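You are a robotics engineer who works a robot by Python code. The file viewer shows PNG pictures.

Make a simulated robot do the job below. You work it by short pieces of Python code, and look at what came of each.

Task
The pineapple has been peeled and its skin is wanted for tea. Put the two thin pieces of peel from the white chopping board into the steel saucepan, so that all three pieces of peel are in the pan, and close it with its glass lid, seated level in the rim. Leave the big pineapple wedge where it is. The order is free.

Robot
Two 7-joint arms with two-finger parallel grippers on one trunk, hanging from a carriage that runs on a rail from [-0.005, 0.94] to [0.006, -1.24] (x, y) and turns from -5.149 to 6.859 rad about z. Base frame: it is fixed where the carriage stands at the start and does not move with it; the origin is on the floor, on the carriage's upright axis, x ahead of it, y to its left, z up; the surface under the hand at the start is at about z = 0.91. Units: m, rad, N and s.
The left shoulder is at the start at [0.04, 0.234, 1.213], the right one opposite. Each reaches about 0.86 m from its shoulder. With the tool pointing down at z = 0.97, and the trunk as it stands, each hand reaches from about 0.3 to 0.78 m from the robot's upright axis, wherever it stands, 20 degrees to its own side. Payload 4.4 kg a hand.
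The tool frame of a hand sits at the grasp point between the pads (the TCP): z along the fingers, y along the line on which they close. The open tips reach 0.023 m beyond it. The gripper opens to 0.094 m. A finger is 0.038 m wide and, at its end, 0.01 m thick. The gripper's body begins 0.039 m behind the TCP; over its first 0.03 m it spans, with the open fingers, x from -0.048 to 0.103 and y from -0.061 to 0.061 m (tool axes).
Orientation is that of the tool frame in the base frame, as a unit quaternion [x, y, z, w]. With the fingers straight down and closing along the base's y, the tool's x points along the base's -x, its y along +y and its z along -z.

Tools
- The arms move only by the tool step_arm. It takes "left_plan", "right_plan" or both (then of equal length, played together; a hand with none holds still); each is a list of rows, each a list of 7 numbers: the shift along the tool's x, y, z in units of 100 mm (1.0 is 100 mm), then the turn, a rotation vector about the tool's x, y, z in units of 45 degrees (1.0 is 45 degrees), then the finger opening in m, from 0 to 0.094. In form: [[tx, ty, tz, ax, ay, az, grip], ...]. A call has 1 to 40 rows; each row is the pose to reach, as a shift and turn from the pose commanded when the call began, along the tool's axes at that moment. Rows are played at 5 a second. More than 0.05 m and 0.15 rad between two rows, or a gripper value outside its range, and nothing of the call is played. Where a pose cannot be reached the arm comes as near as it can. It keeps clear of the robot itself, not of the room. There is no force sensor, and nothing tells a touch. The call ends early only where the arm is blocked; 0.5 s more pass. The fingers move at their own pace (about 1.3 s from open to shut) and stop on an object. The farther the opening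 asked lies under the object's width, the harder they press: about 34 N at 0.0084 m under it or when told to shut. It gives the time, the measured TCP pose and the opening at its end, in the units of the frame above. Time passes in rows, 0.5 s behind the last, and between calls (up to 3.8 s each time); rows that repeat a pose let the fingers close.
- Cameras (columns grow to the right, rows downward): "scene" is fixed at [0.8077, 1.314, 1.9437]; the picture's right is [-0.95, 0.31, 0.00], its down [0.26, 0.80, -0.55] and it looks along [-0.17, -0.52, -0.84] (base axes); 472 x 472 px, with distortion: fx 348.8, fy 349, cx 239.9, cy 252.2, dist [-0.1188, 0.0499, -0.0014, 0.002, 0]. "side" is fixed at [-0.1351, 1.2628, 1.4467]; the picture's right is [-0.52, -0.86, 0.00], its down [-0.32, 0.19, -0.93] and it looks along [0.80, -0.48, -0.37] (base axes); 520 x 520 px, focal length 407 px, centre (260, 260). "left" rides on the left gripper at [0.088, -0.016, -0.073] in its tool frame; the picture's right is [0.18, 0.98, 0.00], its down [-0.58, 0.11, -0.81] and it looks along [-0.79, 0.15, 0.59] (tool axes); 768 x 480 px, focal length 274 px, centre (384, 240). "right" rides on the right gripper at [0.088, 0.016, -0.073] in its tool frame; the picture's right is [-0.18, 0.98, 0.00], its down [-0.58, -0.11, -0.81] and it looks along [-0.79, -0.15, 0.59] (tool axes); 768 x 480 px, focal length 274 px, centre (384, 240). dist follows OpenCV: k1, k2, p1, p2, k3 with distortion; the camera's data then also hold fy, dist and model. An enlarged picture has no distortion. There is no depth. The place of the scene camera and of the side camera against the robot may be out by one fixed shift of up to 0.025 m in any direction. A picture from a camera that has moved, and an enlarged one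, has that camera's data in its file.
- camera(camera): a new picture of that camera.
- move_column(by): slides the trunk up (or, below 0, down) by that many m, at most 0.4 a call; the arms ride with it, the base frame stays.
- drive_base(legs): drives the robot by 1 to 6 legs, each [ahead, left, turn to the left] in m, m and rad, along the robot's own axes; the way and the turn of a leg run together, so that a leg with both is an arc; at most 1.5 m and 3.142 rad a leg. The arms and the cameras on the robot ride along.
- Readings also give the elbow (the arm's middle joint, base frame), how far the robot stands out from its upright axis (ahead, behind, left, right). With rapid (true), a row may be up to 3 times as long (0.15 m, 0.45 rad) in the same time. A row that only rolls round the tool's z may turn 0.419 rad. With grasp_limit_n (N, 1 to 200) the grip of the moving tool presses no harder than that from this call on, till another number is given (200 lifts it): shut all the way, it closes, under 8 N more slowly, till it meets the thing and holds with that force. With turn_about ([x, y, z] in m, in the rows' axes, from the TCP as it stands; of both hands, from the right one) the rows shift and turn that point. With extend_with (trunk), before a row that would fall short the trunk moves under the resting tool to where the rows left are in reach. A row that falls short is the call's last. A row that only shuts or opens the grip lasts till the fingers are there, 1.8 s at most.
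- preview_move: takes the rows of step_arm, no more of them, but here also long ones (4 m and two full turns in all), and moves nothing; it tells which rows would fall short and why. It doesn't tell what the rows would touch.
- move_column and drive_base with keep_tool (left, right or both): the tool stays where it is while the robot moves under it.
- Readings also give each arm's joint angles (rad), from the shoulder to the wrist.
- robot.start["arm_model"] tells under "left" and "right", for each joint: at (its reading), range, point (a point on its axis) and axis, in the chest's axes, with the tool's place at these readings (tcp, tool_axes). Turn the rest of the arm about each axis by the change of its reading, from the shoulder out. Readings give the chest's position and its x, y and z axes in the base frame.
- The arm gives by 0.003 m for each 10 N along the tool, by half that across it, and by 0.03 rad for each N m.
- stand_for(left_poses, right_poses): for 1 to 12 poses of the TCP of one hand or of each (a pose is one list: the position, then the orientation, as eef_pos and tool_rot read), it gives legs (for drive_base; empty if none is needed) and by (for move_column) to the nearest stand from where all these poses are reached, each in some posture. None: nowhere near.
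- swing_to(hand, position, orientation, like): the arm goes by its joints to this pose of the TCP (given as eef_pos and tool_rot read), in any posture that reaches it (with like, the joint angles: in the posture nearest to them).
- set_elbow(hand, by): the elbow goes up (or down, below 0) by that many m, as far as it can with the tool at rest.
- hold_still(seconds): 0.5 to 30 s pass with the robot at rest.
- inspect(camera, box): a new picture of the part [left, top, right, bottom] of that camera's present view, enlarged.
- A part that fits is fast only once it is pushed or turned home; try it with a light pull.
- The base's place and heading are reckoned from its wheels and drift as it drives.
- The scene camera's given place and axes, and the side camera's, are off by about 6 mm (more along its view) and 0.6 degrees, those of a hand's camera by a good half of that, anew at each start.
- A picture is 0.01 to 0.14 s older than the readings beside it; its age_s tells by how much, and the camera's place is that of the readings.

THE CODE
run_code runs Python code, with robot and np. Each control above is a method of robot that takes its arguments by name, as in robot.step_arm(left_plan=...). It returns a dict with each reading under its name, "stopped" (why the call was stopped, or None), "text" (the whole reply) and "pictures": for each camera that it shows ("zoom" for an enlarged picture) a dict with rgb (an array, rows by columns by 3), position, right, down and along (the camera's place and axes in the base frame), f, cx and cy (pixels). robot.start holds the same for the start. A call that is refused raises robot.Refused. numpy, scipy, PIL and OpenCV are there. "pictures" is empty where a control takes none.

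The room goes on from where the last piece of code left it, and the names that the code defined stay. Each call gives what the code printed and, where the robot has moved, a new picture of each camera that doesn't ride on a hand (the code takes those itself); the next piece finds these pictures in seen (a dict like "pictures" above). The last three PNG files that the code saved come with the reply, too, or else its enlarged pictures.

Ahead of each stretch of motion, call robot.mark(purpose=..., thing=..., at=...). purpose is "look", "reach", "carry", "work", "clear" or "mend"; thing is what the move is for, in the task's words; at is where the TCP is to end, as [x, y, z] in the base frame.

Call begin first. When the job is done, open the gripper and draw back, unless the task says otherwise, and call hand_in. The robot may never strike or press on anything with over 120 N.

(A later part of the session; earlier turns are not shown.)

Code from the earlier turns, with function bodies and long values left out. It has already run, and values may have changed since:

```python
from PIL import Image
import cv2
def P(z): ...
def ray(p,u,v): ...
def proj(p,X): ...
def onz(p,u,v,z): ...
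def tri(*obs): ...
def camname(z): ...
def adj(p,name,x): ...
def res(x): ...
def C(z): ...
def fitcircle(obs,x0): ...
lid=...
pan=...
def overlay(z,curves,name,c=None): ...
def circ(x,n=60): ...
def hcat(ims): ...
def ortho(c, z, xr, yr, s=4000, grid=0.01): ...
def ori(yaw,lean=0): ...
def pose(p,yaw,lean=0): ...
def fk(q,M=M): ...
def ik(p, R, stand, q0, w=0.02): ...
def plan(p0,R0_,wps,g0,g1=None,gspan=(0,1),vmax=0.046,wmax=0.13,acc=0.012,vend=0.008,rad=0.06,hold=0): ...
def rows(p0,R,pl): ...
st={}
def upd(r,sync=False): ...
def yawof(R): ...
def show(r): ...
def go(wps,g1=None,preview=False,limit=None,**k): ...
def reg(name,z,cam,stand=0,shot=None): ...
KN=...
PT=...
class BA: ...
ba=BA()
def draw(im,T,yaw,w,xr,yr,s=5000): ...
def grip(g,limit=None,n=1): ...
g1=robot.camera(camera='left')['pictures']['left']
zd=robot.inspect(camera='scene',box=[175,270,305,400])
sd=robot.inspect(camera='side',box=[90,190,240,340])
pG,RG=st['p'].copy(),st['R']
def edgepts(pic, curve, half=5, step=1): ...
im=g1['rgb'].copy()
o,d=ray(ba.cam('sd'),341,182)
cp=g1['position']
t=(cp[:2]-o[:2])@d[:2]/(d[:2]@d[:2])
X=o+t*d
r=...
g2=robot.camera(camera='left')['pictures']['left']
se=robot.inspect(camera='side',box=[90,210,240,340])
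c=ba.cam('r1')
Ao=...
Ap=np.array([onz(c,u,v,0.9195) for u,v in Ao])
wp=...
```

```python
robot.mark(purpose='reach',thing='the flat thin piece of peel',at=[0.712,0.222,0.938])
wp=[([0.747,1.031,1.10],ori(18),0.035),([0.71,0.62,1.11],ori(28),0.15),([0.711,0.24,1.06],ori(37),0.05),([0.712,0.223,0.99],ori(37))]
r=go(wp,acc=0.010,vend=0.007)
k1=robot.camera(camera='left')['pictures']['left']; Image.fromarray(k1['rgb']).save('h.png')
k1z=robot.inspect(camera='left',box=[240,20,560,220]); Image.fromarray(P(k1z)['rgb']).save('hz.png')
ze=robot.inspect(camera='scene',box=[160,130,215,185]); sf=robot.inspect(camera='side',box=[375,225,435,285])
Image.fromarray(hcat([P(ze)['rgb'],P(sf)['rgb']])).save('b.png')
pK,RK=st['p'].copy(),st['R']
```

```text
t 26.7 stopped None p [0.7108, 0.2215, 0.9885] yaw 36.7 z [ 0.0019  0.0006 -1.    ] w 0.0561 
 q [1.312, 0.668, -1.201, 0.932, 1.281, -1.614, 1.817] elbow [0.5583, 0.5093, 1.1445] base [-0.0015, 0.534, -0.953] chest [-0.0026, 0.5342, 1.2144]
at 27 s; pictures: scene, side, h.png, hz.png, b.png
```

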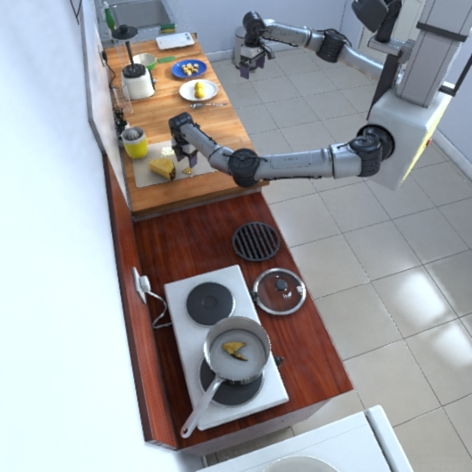

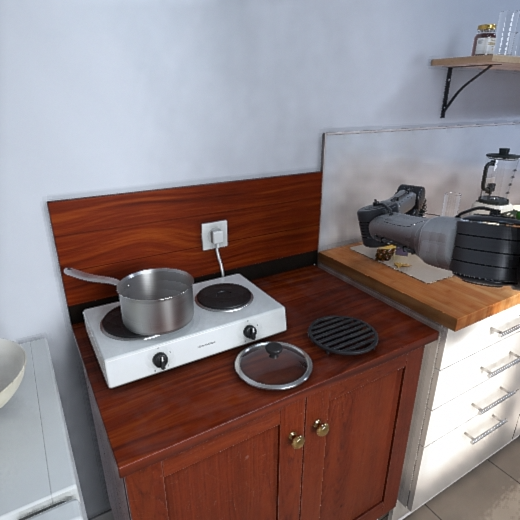

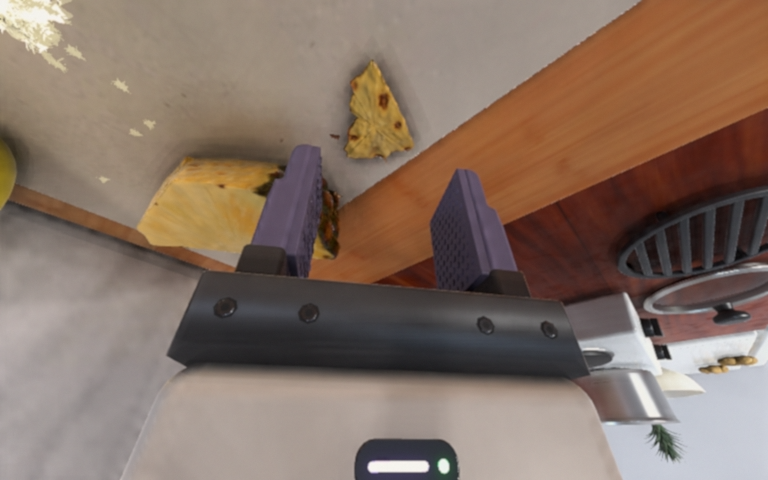

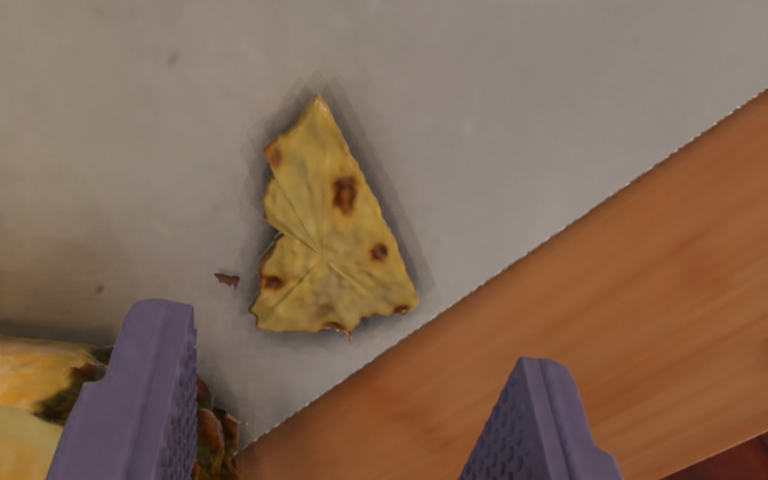

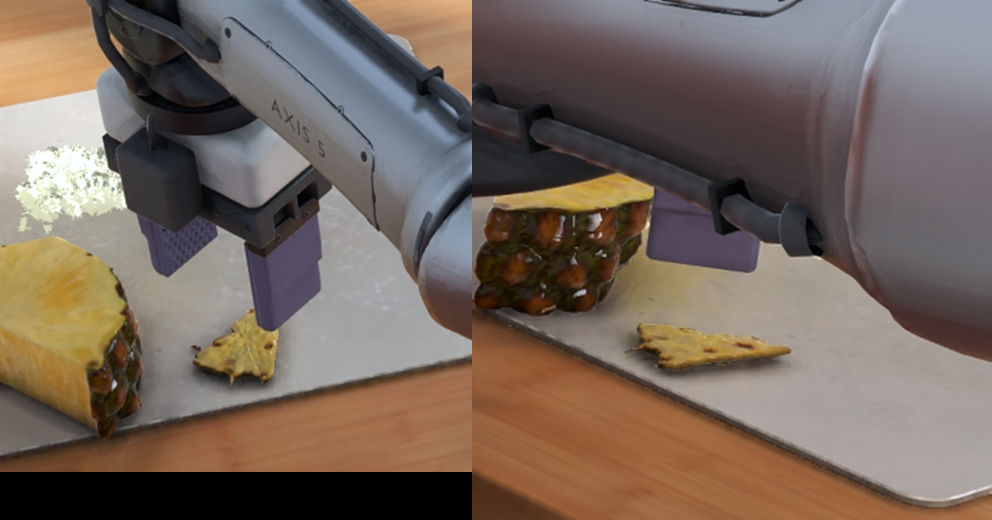

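```python
reg('k1z',k1z,'left',2,'k1'); reg('ze',ze,'scene'); reg('sf',sf,'side')
for k,uv in dict(A1=(418,304),A2=(318,95),A3=(253,313),Aspot1=(344,193),Aspot2=(378,252),Aspot3=(273,283),crumb=(228,280),S1=(99,289)).items(): PT[k].append(('k1z',)+uv)
KN.append(('sf',231,266,pK+RK.apply([0,0.037,0.0225]),2))
KN.append(('sd',217,289,pG+RG.apply([0,0.028,0.0225]),2))
g1rim=[(220+u/3,v/3) for u,v in [(66,300),(100,150),(150,60),(80,440),(140,560),(520,755),(1108,250),(1085,90),(1075,410),(960,585),(860,660)]]
panobs=[('z2',[(143,180),(344,178),(243,80),(245,279),(172,108),(316,108),(316,249)]),('s2',[(201,222),(451,195),(340,157),(300,263),(250,176),(400,246)]),('l2',[(176,368),(646,300),(290,384),(500,283),(480,360)]),('g1',g1rim)]
lidobs=[('z3',[(101,228),(388,235),(238,100),(255,359),(140,140),(150,320),(350,146)]),('s3',[(52,272),(454,280),(120,182),(390,184)]),('l1',[(101,322),(657,145),(210,393),(570,272)])]
ba=BA(); ba.solve([(pan,panobs),(lid,lidobs)])
c=ba.cam('k1z')
Ao=[(318,95),(360,170),(395,245),(418,304),(405,313),(365,318),(345,333),(270,331),(251,313),(261,290),(260,262),(278,234),(265,210),(273,175),(265,150),(295,127)]
Ap=np.array([ba.local(onz(c,u,v,0.9195),2) for u,v in Ao])
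for yaw in(35,37,40):
    R=ori(yaw); y=R.apply([0,1,0]); x=R.apply([-1,0,0]); a=Ap@y; b=Ap@x
    print(yaw,'w %.4f'%(a.max()-a.min()),'contacts along %.4f %.4f'%(b[a.argmax()]-b.mean(),b[a.argmin()]-b.mean()),'centre',(a.max()+a.min())/2*y+b.mean()*x)
print('pan',ba.local(ba.circ[0][:3],2),'lid',ba.local(ba.circ[1][:3],2),ba.local(ba.pts['knob'],2))
```

```text
cost 23.808094189267656 271
shift [ 0.0101  0.0046 -0.0026]
scene [-0.0031  0.0001 -0.0013 -0.0001 -0.0111 -0.0017]
side [ 0.001   0.0019 -0.0015 -0.0015 -0.0039 -0.0039]
left [ 0.0006 -0.0001  0.0002 -0.0018  0.0009 -0.0007]
right [-0.0018  0.0042 -0.0004 -0.0012 -0.0026  0.0025]
r0 [ 0.     -0.0001  0.0001  0.     -0.0002 -0.0006]
l0 [ 0.0001  0.      0.     -0.0001 -0.0001 -0.0002]
h0 [ 0.0001  0.      0.0001 -0.     -0.0006  0.0002]
h1 [-0.0002 -0.0001 -0.0004 -0.0002  0.0004  0.0002]
g1 [-0.     -0.0001  0.     -0.0001  0.     -0.0001]
k1 [-0.      0.0001  0.0001  0.0002 -0.      0.0001]
('st', 1) [-0.0001 -0.0001  0.0008]
('st', 2) [-0.0002  0.0003  0.0002]
A1 [0.706  0.2417 0.918 ] [0.0011 0.0017 0.0016]
A2 [0.6911 0.1912 0.9191] [0.0009 0.0016 0.0011]
A3 [0.7407 0.2189 0.9178] [0.001  0.0017 0.0012]
Aspot1 [0.6995 0.2077 0.9213] [0.0009 0.0016 0.0011]
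Aspot2 [0.7029 0.2228 0.9212] [0.0009 0.0016 0.0011]
Aspot3 [0.727  0.2125 0.9199] [0.001  0.0016 0.0012]
Bspike [0.7144 0.1517 0.916 ] [0.001  0.0016 0.0012]
Bspot [0.7224 0.1458 0.921 ] [0.001  0.0016 0.0012]
Bspot2 [0.7288 0.1403 0.923 ] [0.001  0.0016 0.0013]
Bspot3 [0.7619 0.1367 0.9221] [0.0011 0.0017 0.0013]
Bdot [0.745  0.1159 0.9275] [0.0016 0.0017 0.0024]
crumb [0.7375 0.2063 0.9146] [0.001  0.0016 0.0012]
S1 [0.7639 0.1863 0.914 ] [0.0011 0.0017 0.0012]
c1 [0.7947 0.114  0.915 ] [0.0013 0.0018 0.0014]
c2 [0.809  0.1297 0.915 ] [0.0013 0.0018 0.0014]
knob [0.5359 0.8344 0.9094] [0.0014 0.0017 0.0016]
hole [0.9271 1.1984 1.0375] [0.0024 0.0024 0.002 ]
circle [0.748  1.0334 1.0312 0.0886] [0.0017 0.0018 0.0015 0.0006]
circle [0.5361 0.835  0.8644 0.09  ] [0.0014 0.0016 0.0016 0.0005]
35 w 0.0412 contacts along 0.0089 -0.0191 centre [0.7099 0.2184 0.    ]
37 w 0.0405 contacts along 0.0098 0.0199 centre [0.7097 0.2183 0.    ]
40 w 0.0409 contacts along 0.0112 0.0192 centre [0.7099 0.2175 0.    ]
pan [0.7483 1.0329 1.0312] lid [0.5364 0.8346 0.8644] [0.5361 0.834  0.9094]
at 27 s; pictures: none, as the robot has not moved
```

```python
r=go([([0.7130,0.2210,0.9390],ori(37))],vend=0.004,acc=0.008)
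k2z=robot.inspect(camera='left',box=[240,110,560,310]); Image.fromarray(P(k2z)['rgb']).save('hz.png')
zc=robot.inspect(camera='scene',box=[165,145,210,190]); sc=robot.inspect(camera='side',box=[380,235,425,280])
Image.fromarray(hcat([P(zc)['rgb'],P(sc)['rgb']])).save('b.png')
```

```text
t 28.0 stopped None p [0.7142, 0.2188, 0.9381] yaw 36.7 z [ 0.0019  0.0006 -1.    ] w 0.0561 
 q [1.246, 0.628, -1.197, 0.853, 1.255, -1.531, 1.778] elbow [0.5501, 0.4987, 1.1226] base [-0.0015, 0.5341, -0.953] chest [-0.0026, 0.5343, 1.2144]
at 28 s; pictures: scene, side, hz.png, b.png
```

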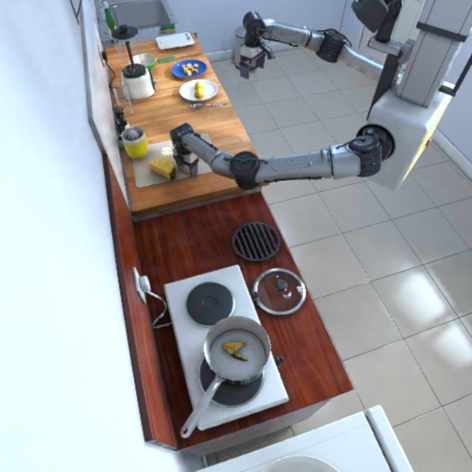

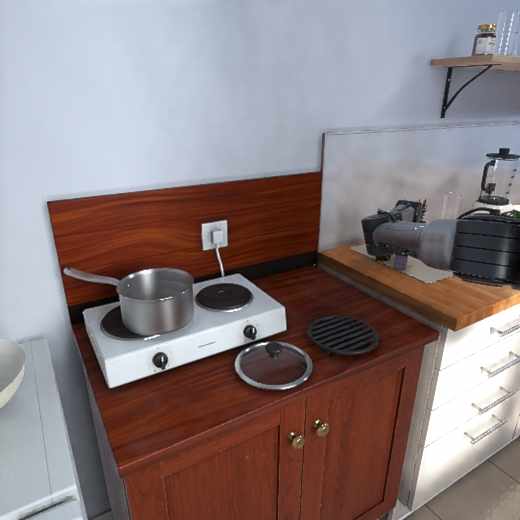

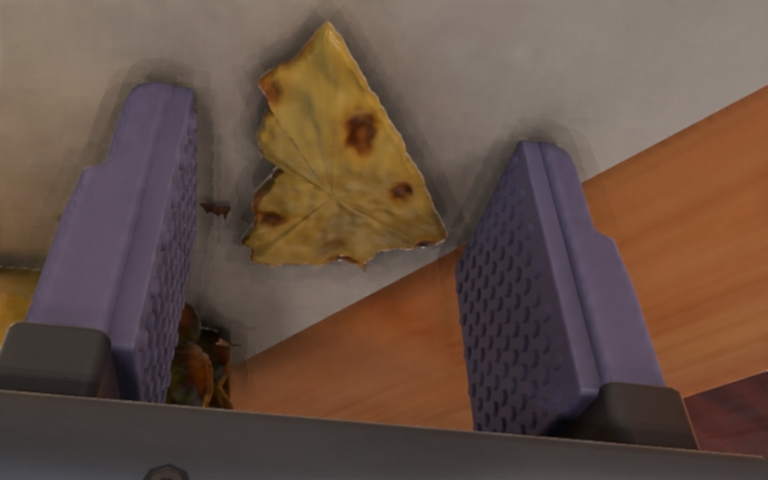

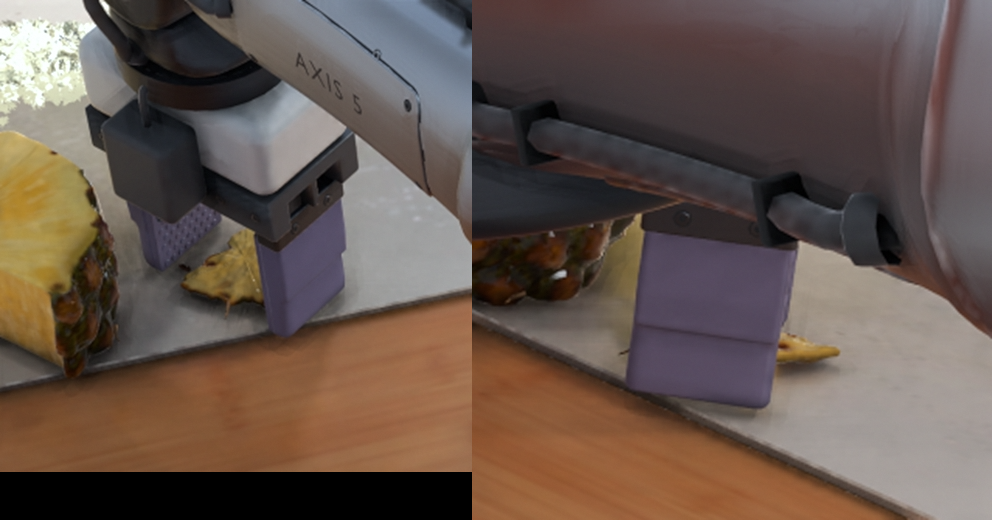

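```python
r=grip(0.0,12)
k3z=robot.inspect(camera='left',box=[240,110,560,310])
```

```text
t 30.4 stopped None p [0.7142, 0.2187, 0.9384] yaw 36.7 z [ 0.0019  0.0006 -1.    ] w 0.0388 
 q [1.246, 0.628, -1.197, 0.853, 1.255, -1.531, 1.778] elbow [0.5501, 0.4987, 1.1226] base [-0.0015, 0.534, -0.953] chest [-0.0026, 0.5343, 1.2144]
at 30 s; pictures: scene, side, 076_zoom.png
```

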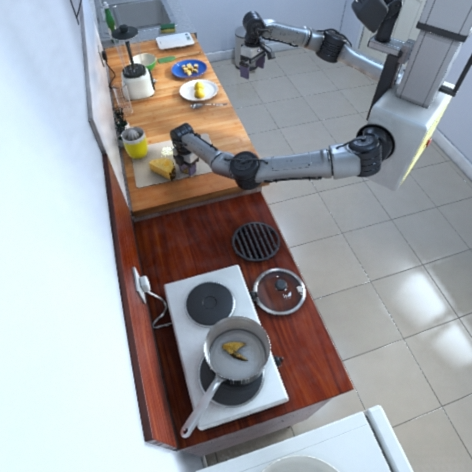

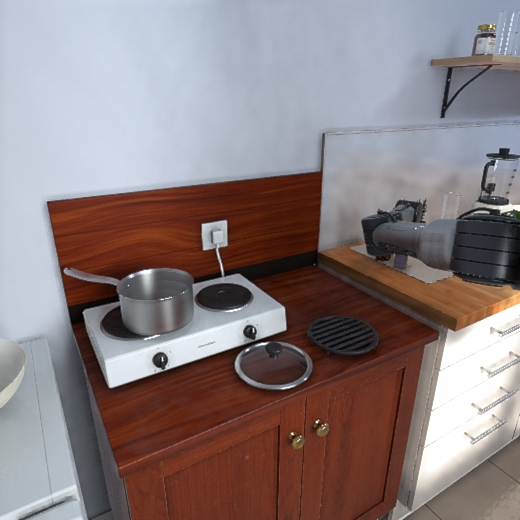

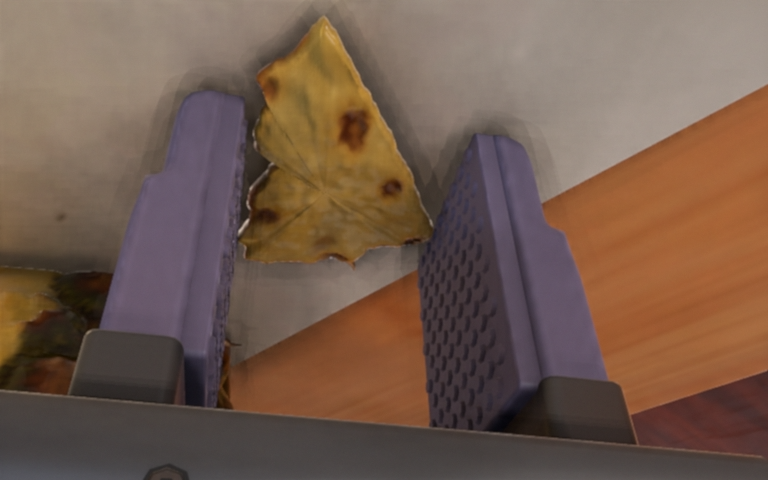

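```python
robot.mark(purpose='carry',thing='the flat thin piece of peel, into the steel saucepan',at=[0.746,1.034,0.992])
r=go([([0.7125,0.2215,1.0],ori(37))],acc=0.008,vend=0.014)
k4z=robot.inspect(camera='left',box=[240,110,560,310]); Image.fromarray(P(k4z)['rgb']).save('hz.png')
a=P(k3z)['rgb'][90:240,270:380].astype(float); b=P(k4z)['rgb'][90:240,270:380].astype(float)
cc=np.corrcoef(a.mean(2).ravel(),b.mean(2).ravel())[0,1]; print('likeness',cc)
if r['left_width']>0.034 and not r['stopped']:
    r=go([([0.712,0.25,1.07],ori(36),0.05),([0.715,0.62,1.11],ori(28),0.15),([0.745,1.025,1.095],ori(20))],acc=0.009,vend=0.009)
    g3=robot.camera(camera='left')['pictures']['left']; Image.fromarray(g3['rgb']).save('h.png')
```

```text
t 31.8 stopped None p [0.7143, 0.2196, 0.9982] yaw 36.7 z [ 0.0019  0.0006 -1.    ] w 0.0389 
 q [1.337, 0.665, -1.213, 0.92, 1.293, -1.623, 1.812] elbow [0.5582, 0.508, 1.1535] base [-0.0015, 0.534, -0.953] chest [-0.0039, 0.5348, 1.2132]
likeness 0.8529617720235925
t 37.0 stopped None p [0.7469, 1.0235, 1.0939] yaw 19.8 z [-0.0023  0.0016 -1.    ] w 0.0389 
 q [1.33, 1.993, -1.433, 0.871, 1.698, -1.573, 0.185] elbow [0.4321, 0.94, 1.25] base [-0.0015, 0.534, -0.953] chest [-0.0033, 0.5344, 1.2171]
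at 37 s; pictures: scene, side, hz.png, h.png
```

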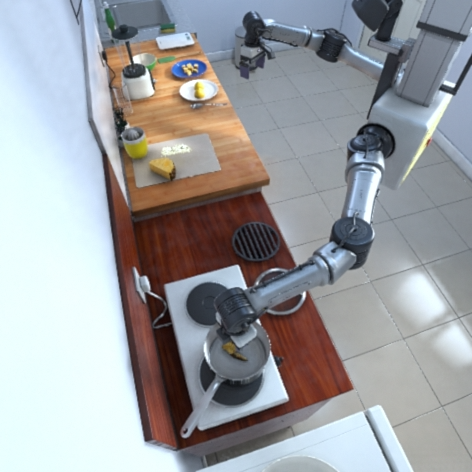

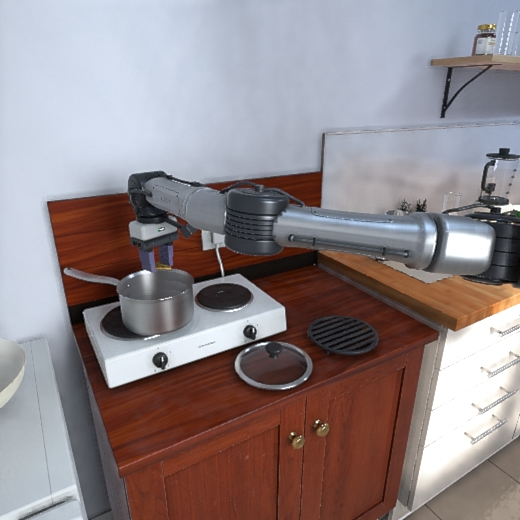

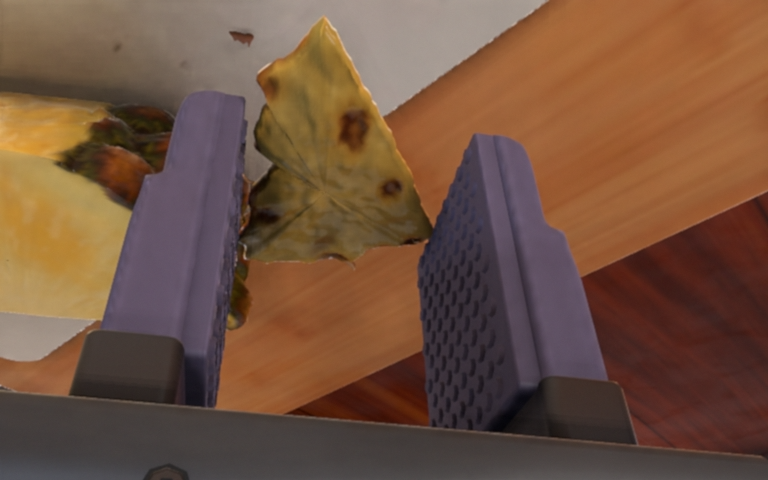

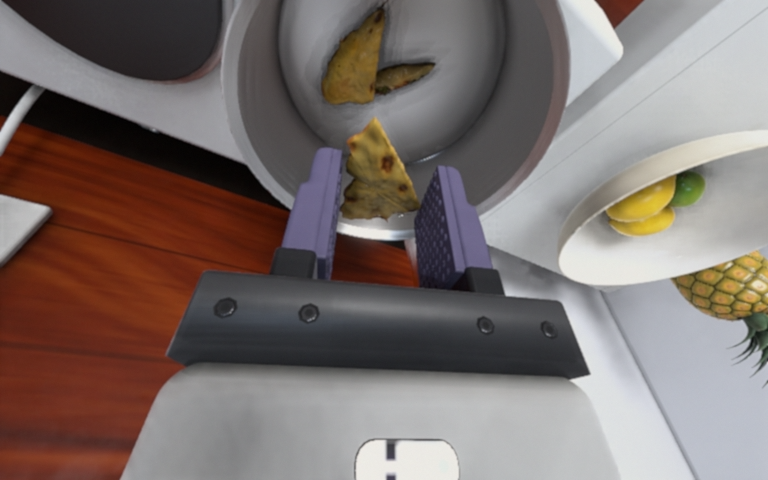

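```python
r=go([([0.745,1.036,1.055],ori(20),0.02),([0.745,1.036,0.993],ori(20))],acc=0.008,vend=0.005)
if not r['stopped']:
    robot.mark(purpose='clear',thing='the flat thin piece of peel',at=[0.745,1.036,0.993])
    r=grip(0.058)
g4=robot.camera(camera='left')['pictures']['left']; Image.fromarray(g4['rgb']).save('h.png')
wp=[([0.745,1.036,1.10],ori(20),0.035),([0.58,0.875,1.09],ori(20),0.07),([0.536,0.834,1.03],ori(20),0.03),([0.536,0.834,0.975],ori(20)),([0.536,0.834,0.91],ori(20))]
pl=go(wp,preview=True)
kz=robot.inspect(camera='side',box=[255,330,295,370]); Image.fromarray(P(kz)['rgb']).save('b.png'); reg('kz',kz,'side')
```

```text
t 38.9 stopped None p [0.7468, 1.0333, 0.9923] yaw 19.8 z [-0.0007  0.0039 -1.    ] w 0.0389 
 q [1.534, 1.95, -1.838, 0.805, 1.791, -1.365, 0.133] elbow [0.4437, 0.934, 1.2138] base [-0.0015, 0.534, -0.953] chest [-0.0035, 0.5344, 1.2171]
t 39.6 stopped None p [0.747, 1.0333, 0.9921] yaw 19.9 z [ 0.0059  0.001  -1.    ] w 0.0574 
 q [1.536, 1.953, -1.838, 0.81, 1.791, -1.358, 0.134] elbow [0.4367, 0.935, 1.2127] base [-0.0015, 0.534, -0.953] chest [-0.0034, 0.5344, 1.2171]
15 rows; every row is in reach
at 40 s; pictures: scene, side, h.png, b.png
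```

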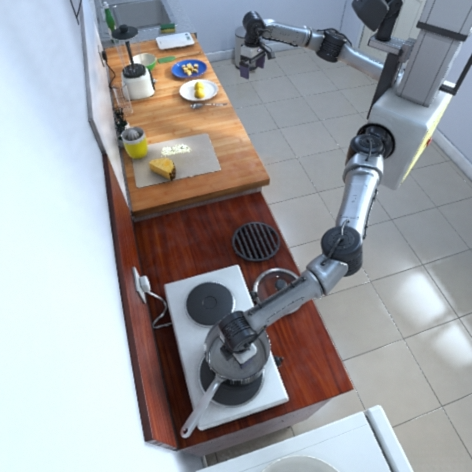

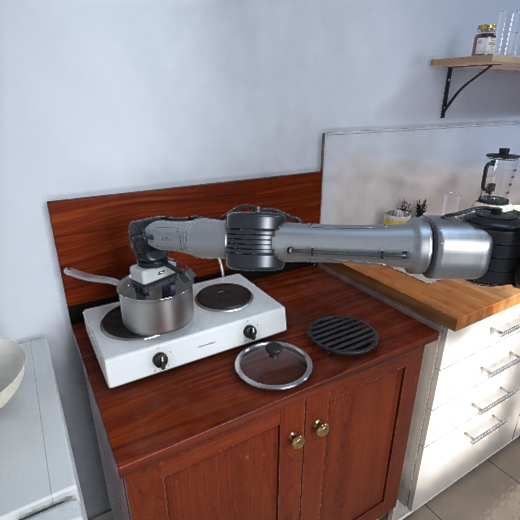

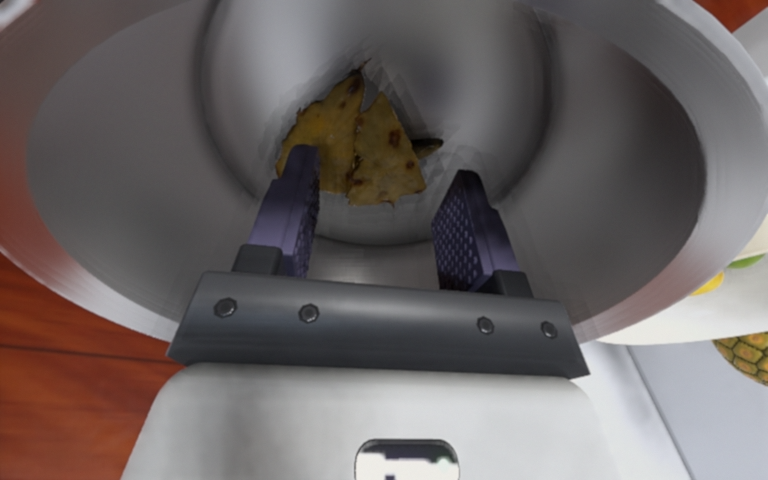

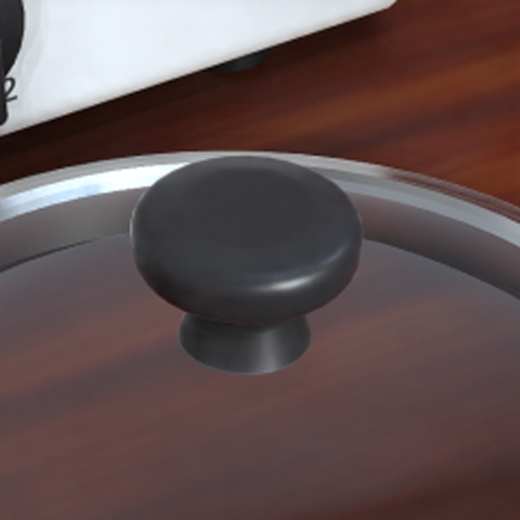

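```python
kn=ba.pts['knob']; cK=ba.cam('kz')
for nm,uv in dict(top=(247,203),equator=(246,238),base=(245,338)).items():
    o,d=ray(cK,*uv); t=(kn[:2]-o[:2])@d[:2]/(d[:2]@d[:2]); print(nm,o+t*d,'diam',231/cK['f']*((o+t*d-o)@cK['along']))
print('dial',tri((ba.cam('z3'),121,234),(ba.cam('s3'),149,92),(ba.cam('l1'),251,470)))
robot.mark(purpose='reach',thing='the glass lid',at=[0.536,0.834,0.911])
wp=[([0.745,1.036,1.10],ori(20),0.035),([0.57,0.865,1.085],ori(20),0.07),([0.536,0.834,1.02],ori(20),0.03),([0.536,0.834,0.972],ori(20))]
r=go(wp,g1=0.066,gspan=(0.35,1),acc=0.010,vend=0.007)
m1=robot.camera(camera='left')['pictures']['left']; Image.fromarray(m1['rgb']).save('h.png')
m1z=robot.inspect(camera='left',box=[290,50,510,210]); Image.fromarray(P(m1z)['rgb']).save('hz.png')
zp=robot.inspect(camera='scene',box=[190,305,285,400]); Image.fromarray(P(zp)['rgb']).save('b.png')
```

```text
top [0.5362 0.835  0.9124] diam 0.04068037939061688
equator [0.5363 0.835  0.9051] diam 0.04079937104585889
base [0.5362 0.8349 0.884 ] diam 0.04114251126550413
dial (array([0.6208, 0.8398, 0.91  ]), [0.0008, 0.0003, 0.0006])
t 43.1 stopped None p [0.5383, 0.8323, 0.9709] yaw 19.8 z [ 0.002   0.0003 -1.    ] w 0.0654 
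 q [1.435, 2.421, -1.813, 2.157, 1.47, -1.236, 1.044] elbow [0.2837, 1.0045, 1.2445] base [-0.0015, 0.5341, -0.953] chest [-0.0034, 0.5351, 1.2139]
at 43 s; pictures: scene, side, h.png, hz.png, b.png
```

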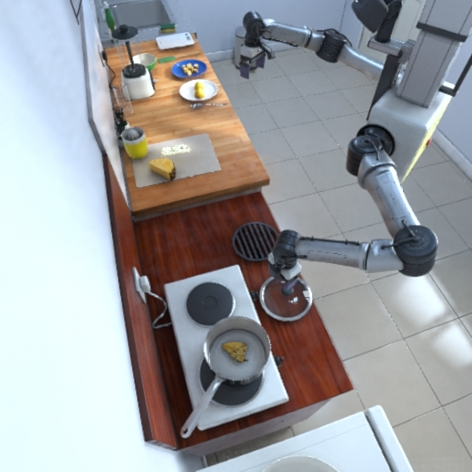

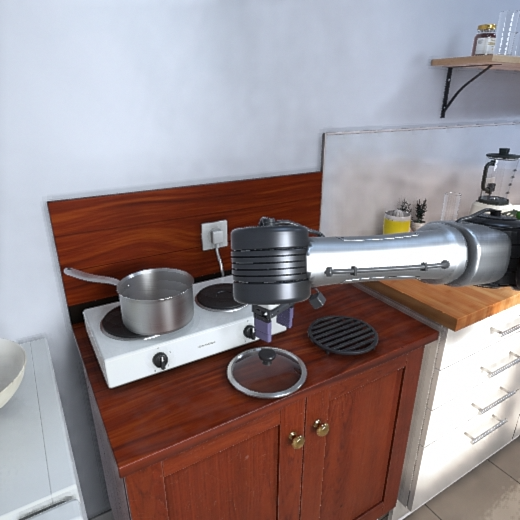

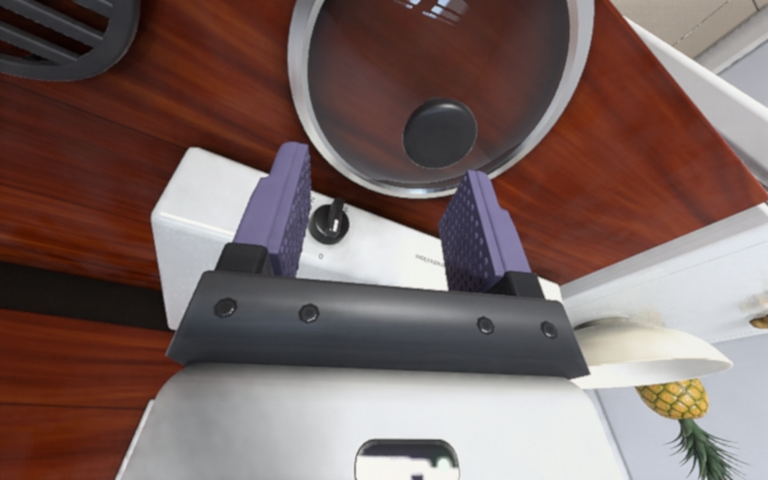

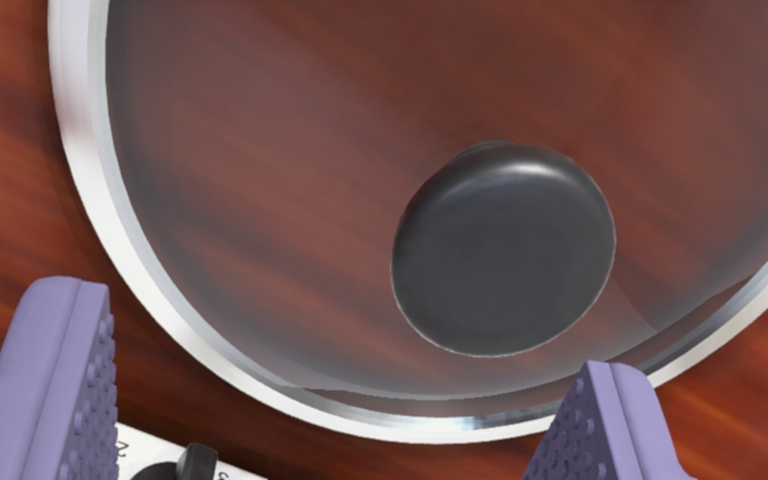

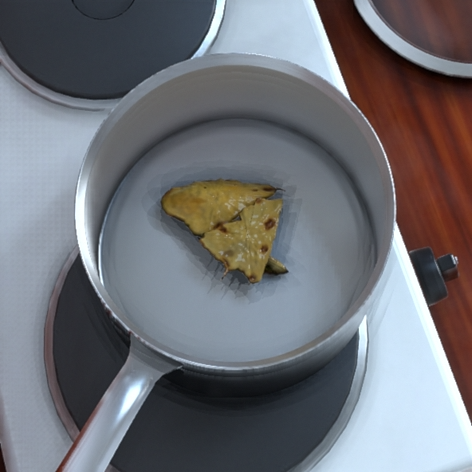

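```python
z4=robot.inspect(camera='scene',box=[245,255,330,340]); s4=robot.inspect(camera='side',box=[217,320,317,410])
m2=robot.camera(camera='left')['pictures']['left']
print('change between two hand pictures',np.abs(cv2.GaussianBlur(m2['rgb'].astype(np.float32)-m1['rgb'],(0,0),2))[:200,280:600].max())
reg('z4',z4,'scene');reg('s4',s4,'side');reg('m1',m1,'left',2,'m1');reg('m1z',m1z,'left',2,'m1');reg('zp',zp,'scene')
xo=dict((k,ba.x[v]) for k,v in ba.idx.items()); b2=BA(); b2.x=np.zeros(b2.n)
for k,v in xo.items(): b2.x[b2.idx[k]]=v
b2.pts,b2.circ=ba.pts,ba.circ
kc,e=fitcircle([(b2.cam('m1z'),[(390,262),(615,240),(490,357),(525,144),(420,333),(590,305),(600,190),(415,195)])],[0.52,0.86,0.905,0.02]); print(kc,e)
for z in(0.903,0.905,0.907):
    Q=np.array([onz(b2.cam('m1z'),u,v,z) for u,v in [(390,262),(615,240),(490,357),(420,333),(590,305),(600,190),(415,195)]])
    A=np.c_[2*Q[:,:2],np.ones(len(Q))]; s=np.linalg.lstsq(A,(Q[:,:2]**2).sum(1),rcond=None)[0]; print(z,s[:2],np.sqrt(s[2]+s[0]**2+s[1]**2))
Image.fromarray(hcat([P(z4)['rgb'],P(s4)['rgb']])).save('b.png')
Image.fromarray(overlay(zp,[circ(ba.circ[0])],'',b2.cam('zp'))).save('c.png')
```

```text
change between two hand pictures 3.4470053
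[0.4616 0.7887 1.0421 0.0002] [-0. -0.  0.  0. -0.  0. -0.  0.]
0.903 [0.5253 0.8626] 0.021579299178541532
0.905 [0.5244 0.8615] 0.02127141401430205
0.907 [0.5235 0.8604] 0.02096352885003525
at 43 s; pictures: b.png, c.png
```

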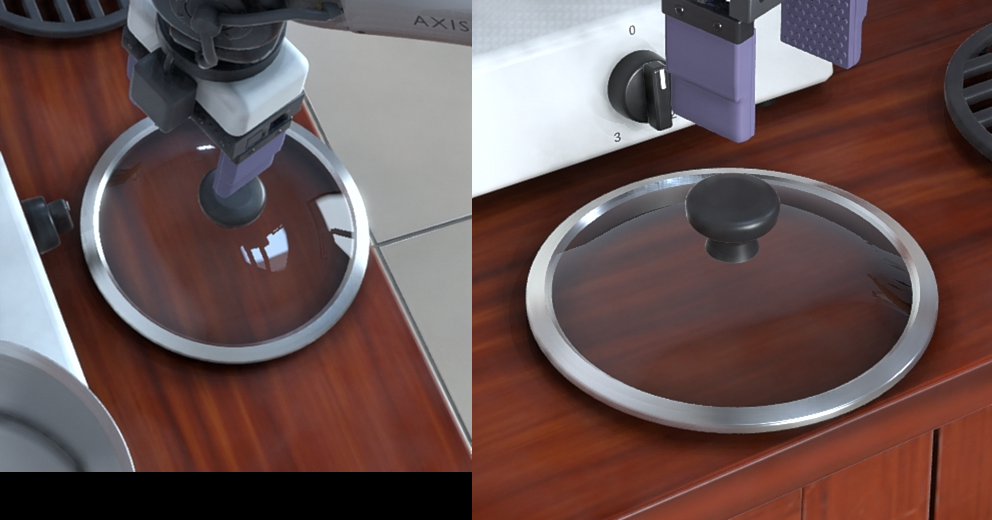

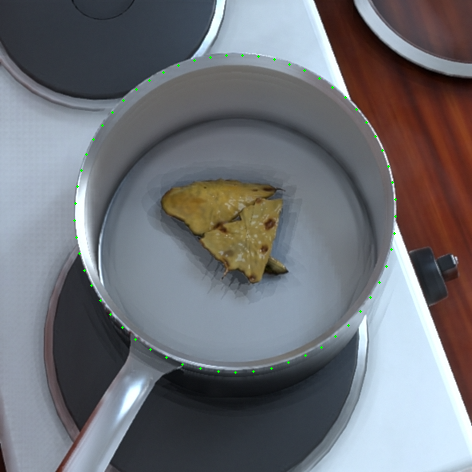

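```python
lid2,e=fitcircle([(b2.cam('z4'),[(80,225),(369,235),(235,363),(115,140),(130,325),(330,325)]),(b2.cam('s4'),[(54,298),(466,300),(270,433),(120,197),(410,205)]),(b2.cam('m1z'),[(48,30),(80,200),(200,365),(420,444),(700,352)])],[0.524,0.861,0.865,0.09]); print(lid2,e)
print(tri((b2.cam('s4'),261,197),(b2.cam('m1z'),500,266)))
tgt=b2.local([*lid2[:2],0.912],2); print(tgt)
assert np.hypot(tgt[0]-0.524,tgt[1]-0.861)<0.004
tx,ty=tgt[0]-0.001,tgt[1]+0.001
r=go([([tx,ty,0.955],ori(20),0.015),([tx,ty,0.9135],ori(20))],vend=0.004,acc=0.008)
m3=robot.camera(camera='left')['pictures']['left']; Image.fromarray(m3['rgb']).save('h.png')
s5=robot.inspect(camera='side',box=[217,320,317,410]); Image.fromarray(P(s5)['rgb']).save('b.png')
```

```text
[0.5231 0.8607 0.8634 0.0902] [-0.8  0.  -0.  -0.7 -0.5 -1.3  0.3 -1.   2.7  1.7  1.6 -0.4  0.3  0.8
  0.6 -1.4]
(array([0.5236, 0.8604, 0.9085]), [0.0007, 0.0007])
[0.5234 0.8603 0.912 ]
t 44.8 stopped None p [0.5228, 0.8598, 0.912] yaw 19.8 z [ 0.0023 -0.0016 -1.    ] w 0.0654 
 q [1.354, 2.389, -2.005, 2.087, 1.41, -0.986, 1.014] elbow [0.2919, 1.0045, 1.255] base [-0.0015, 0.5341, -0.953] chest [-0.0018, 0.5344, 1.2164]
at 45 s; pictures: scene, side, h.png, b.png
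```

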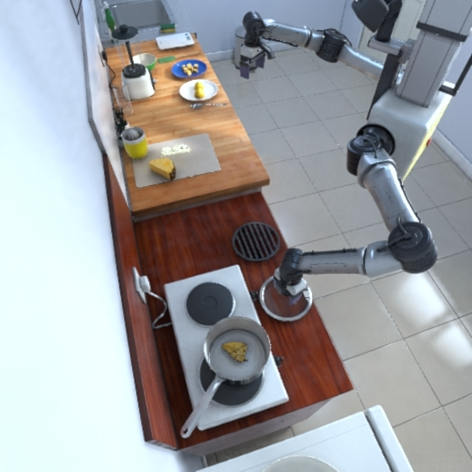

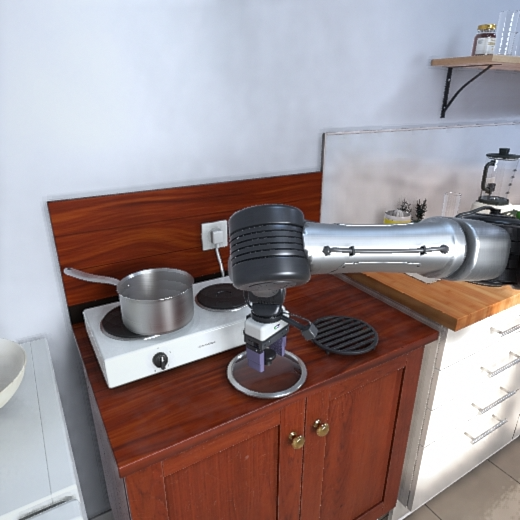

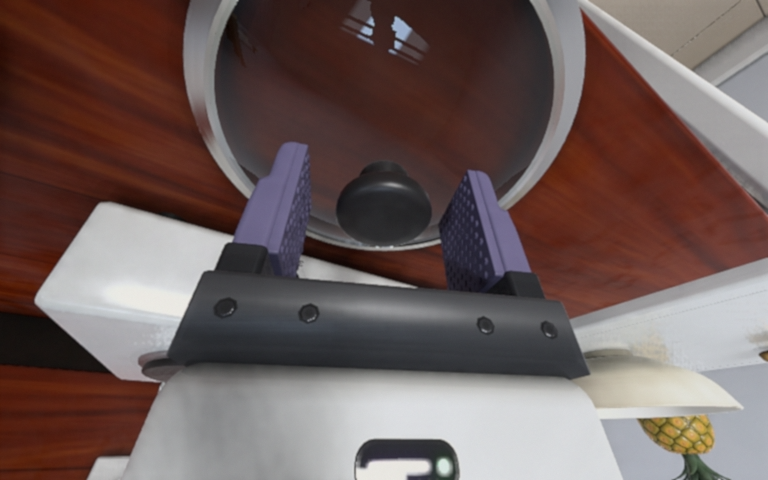

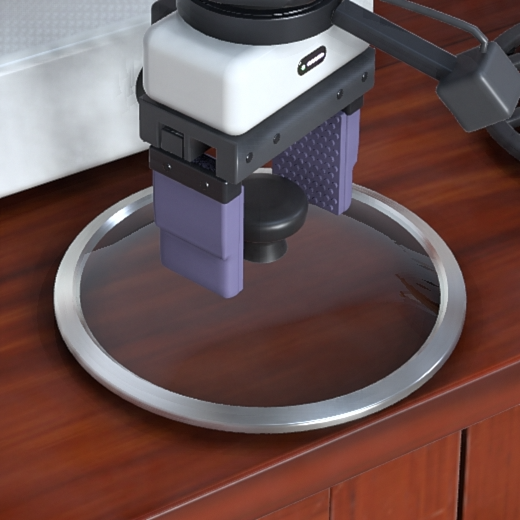

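```python
r=grip(0.0,35)
m4=robot.camera(camera='left')['pictures']['left']; Image.fromarray(m4['rgb']).save('h.png')
pM,RM=st['p'].copy(),st['R']
wp=[([tx-0.008,ty,0.96],ori(20),0.02),([tx+0.005,ty+0.005,1.07],ori(20),0.04),([0.60,0.92,1.135],ori(20),0.05),([0.746,1.034,1.125],ori(20))]
pl=go(wp,preview=True,acc=0.008,vmax=0.036)
print(np.array([p for p,_,_ in pl]))
```

```text
t 46.1 stopped None p [0.5229, 0.8599, 0.912] yaw 19.8 z [ 0.0043 -0.0013 -1.    ] w 0.0402 
 q [1.356, 2.389, -2.005, 2.087, 1.408, -0.986, 1.014] elbow [0.2919, 1.0045, 1.255] base [-0.0015, 0.534, -0.953] chest [-0.0018, 0.5344, 1.2164]
17 rows; every row is in reach
[[0.5211 0.8613 0.921 ]
 [0.5185 0.8613 0.9361]
 [0.5158 0.8614 0.9588]
 [0.5178 0.8626 0.9892]
 [0.5218 0.8641 1.0232]
 [0.5287 0.868  1.0565]
 [0.5448 0.8792 1.0844]
 [0.5667 0.8954 1.1052]
 [0.5906 0.9132 1.1221]
 [0.6169 0.9333 1.1311]
 [0.6439 0.9543 1.132 ]
 [0.6709 0.9754 1.1301]
 [0.695  0.9941 1.1285]
 [0.7145 1.0094 1.1272]
 [0.7295 1.0211 1.1261]
 [0.74   1.0293 1.1254]
 [0.746  1.034  1.125 ]]
at 46 s; pictures: scene, side, h.png
```

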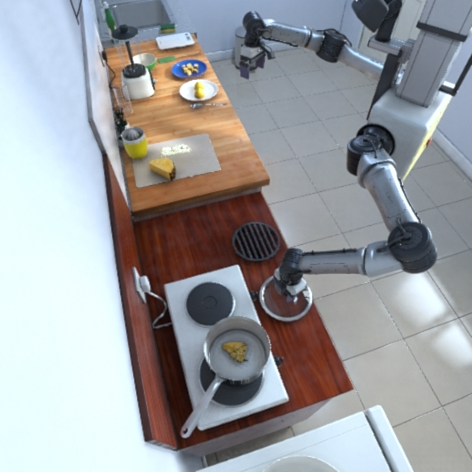

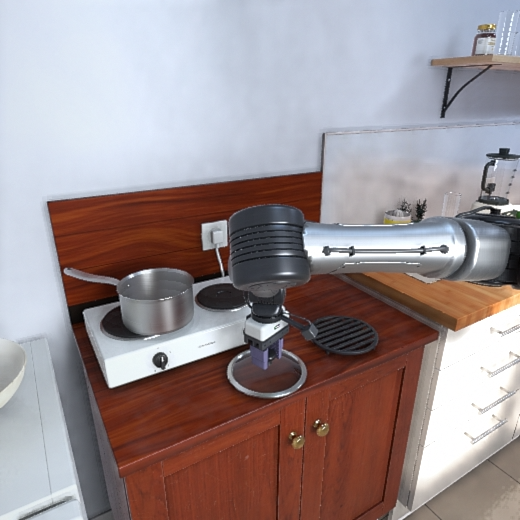

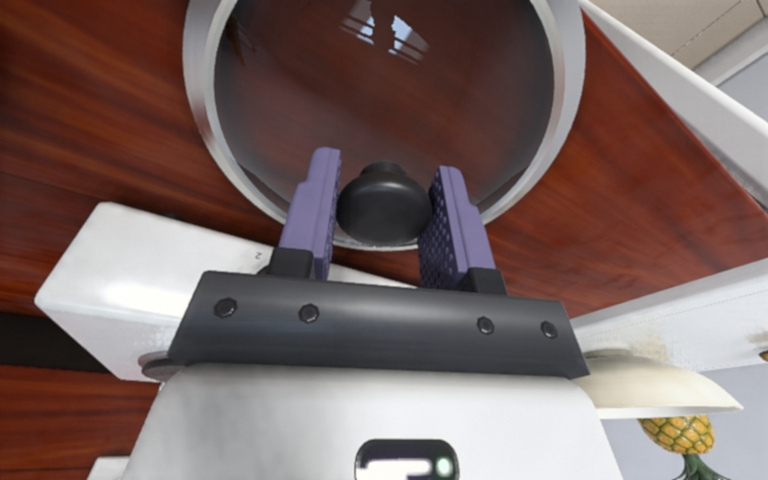

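```python
robot.mark(purpose='carry',thing='the glass lid, onto the steel saucepan',at=[0.748,1.033,1.08])
wp[-1]=([0.746,1.034,1.12],ori(20))
r=go(wp,acc=0.008,vmax=0.036,vend=0.006)
m5=robot.camera(camera='left')['pictures']['left']; Image.fromarray(m5['rgb']).save('h.png')
s6=robot.inspect(camera='side',box=[100,220,215,335]); z6=robot.inspect(camera='scene',box=[185,295,290,400])
Image.fromarray(hcat([P(z6)['rgb'],P(s6)['rgb']])).save('b.png')
pN,RN=st['p'].copy(),st['R']
```

```text
t 49.9 stopped None p [0.7463, 1.0306, 1.1181] yaw 19.8 z [ 0.0023 -0.0016 -1.    ] w 0.0401 
 q [1.108, 2.0, -1.361, 0.812, 1.855, -1.543, 0.131] elbow [0.436, 0.9337, 1.2778] base [-0.0015, 0.534, -0.953] chest [-0.0027, 0.5349, 1.2167]
at 50 s; pictures: scene, side, h.png, b.png
```

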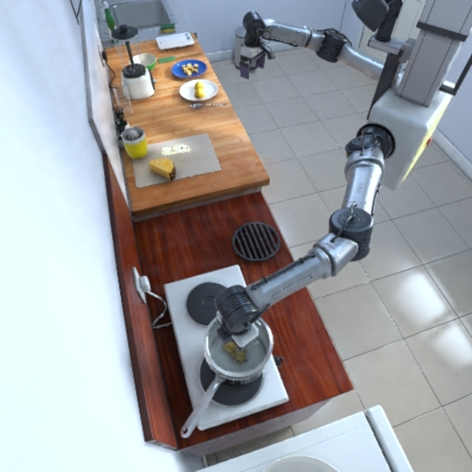

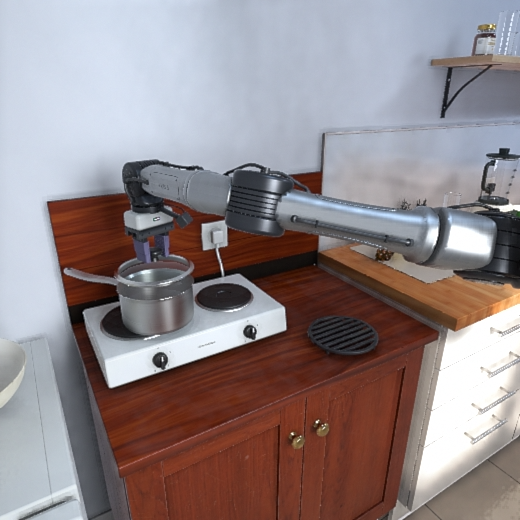

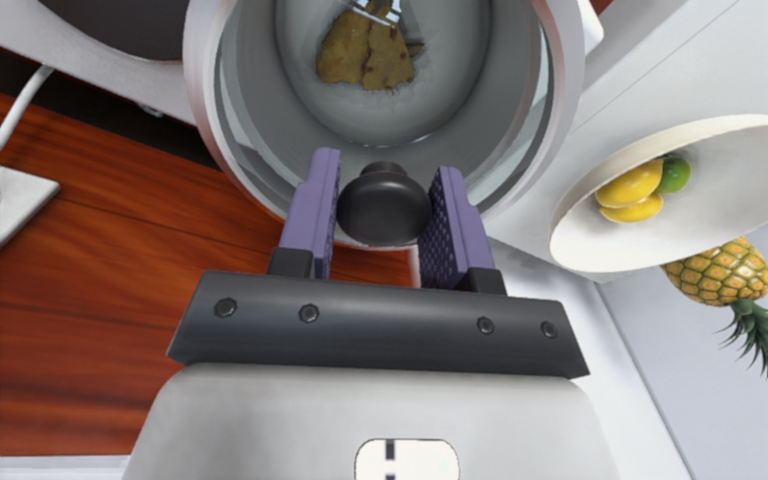

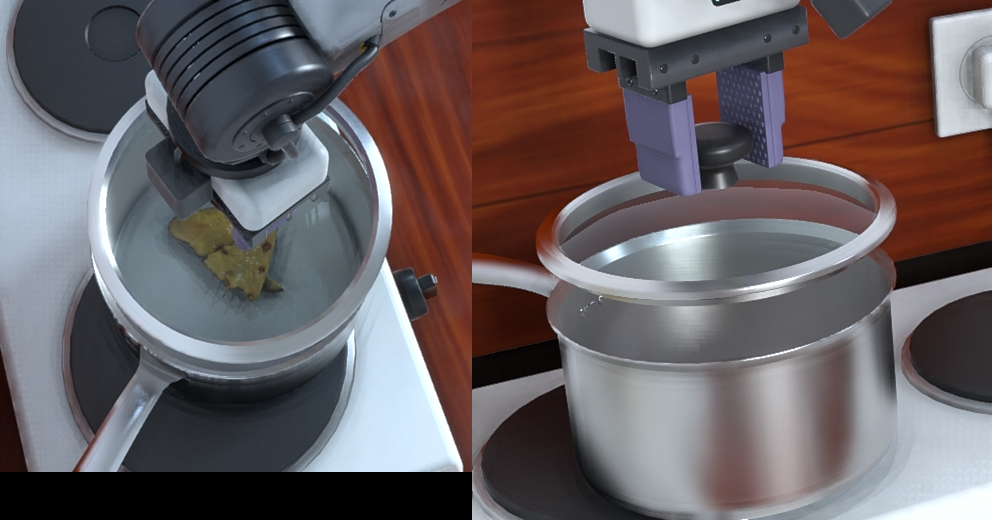

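```python
def regfix(n,z,cam):
    reg(n,z,cam); return b2.cam(n)
cz,cs=regfix('z6',z6,'scene'),regfix('s6',s6,'side')
lidN,e=fitcircle([(cz,[(88,225),(392,213),(240,364),(120,120),(365,125),(130,322),(350,318)]),(cs,[(65,244),(423,212),(230,302),(125,188),(370,168)])],[0.746,1.031,1.07,0.09]); print(lidN,e)
panN,e=fitcircle([(b2.cam('zp'),[(75,212),(396,212),(235,53),(238,371),(122,99),(350,99),(350,325)]),(cs,[(75,315),(423,272),(220,367),(340,343),(290,219),(170,231)])],[0.746,1.031,1.03,0.089]); print(panN,e)
print('lid in tool frame by pick-up',RM.inv().apply(b2.local(lid2[:3],2)-pM),'-> now',pN+RN.apply(RM.inv().apply(b2.local(lid2[:3],2)-pM)))
ims=[]
for z,c in((z6,cz),(s6,cs)):
    im=cv2.resize(P(z)['rgb'],None,fx=2,fy=2,interpolation=cv2.INTER_CUBIC)
    for cc,col in((lidN,(0,255,0)),(panN,(255,0,255))):
        for a in proj(c,circ(cc)): cv2.circle(im,(int(2*a[0]+.5),int(2*a[1]+.5)),2,col,-1)
    ims.append(im)
Image.fromarray(hcat(ims)).save('o1.png')
```

```text
[0.7442 1.0327 1.0681 0.0902] [-0.6 -0.4 -0.5  0.8  1.1  0.8 -0.1 -0.6 -1.7  1.6  0.7  0.8]
[0.7474 1.0333 1.0323 0.0889] [-0.3 -0.5  0.1 -0.4  0.5  0.1  0.5 -0.6 -0.6  1.6 -0.1 -0.6  2. ]
lid in tool frame by pick-up [-0.0004  0.0003  0.0486] -> now [0.7467 1.0309 1.0695]
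at 50 s; pictures: o1.png
```

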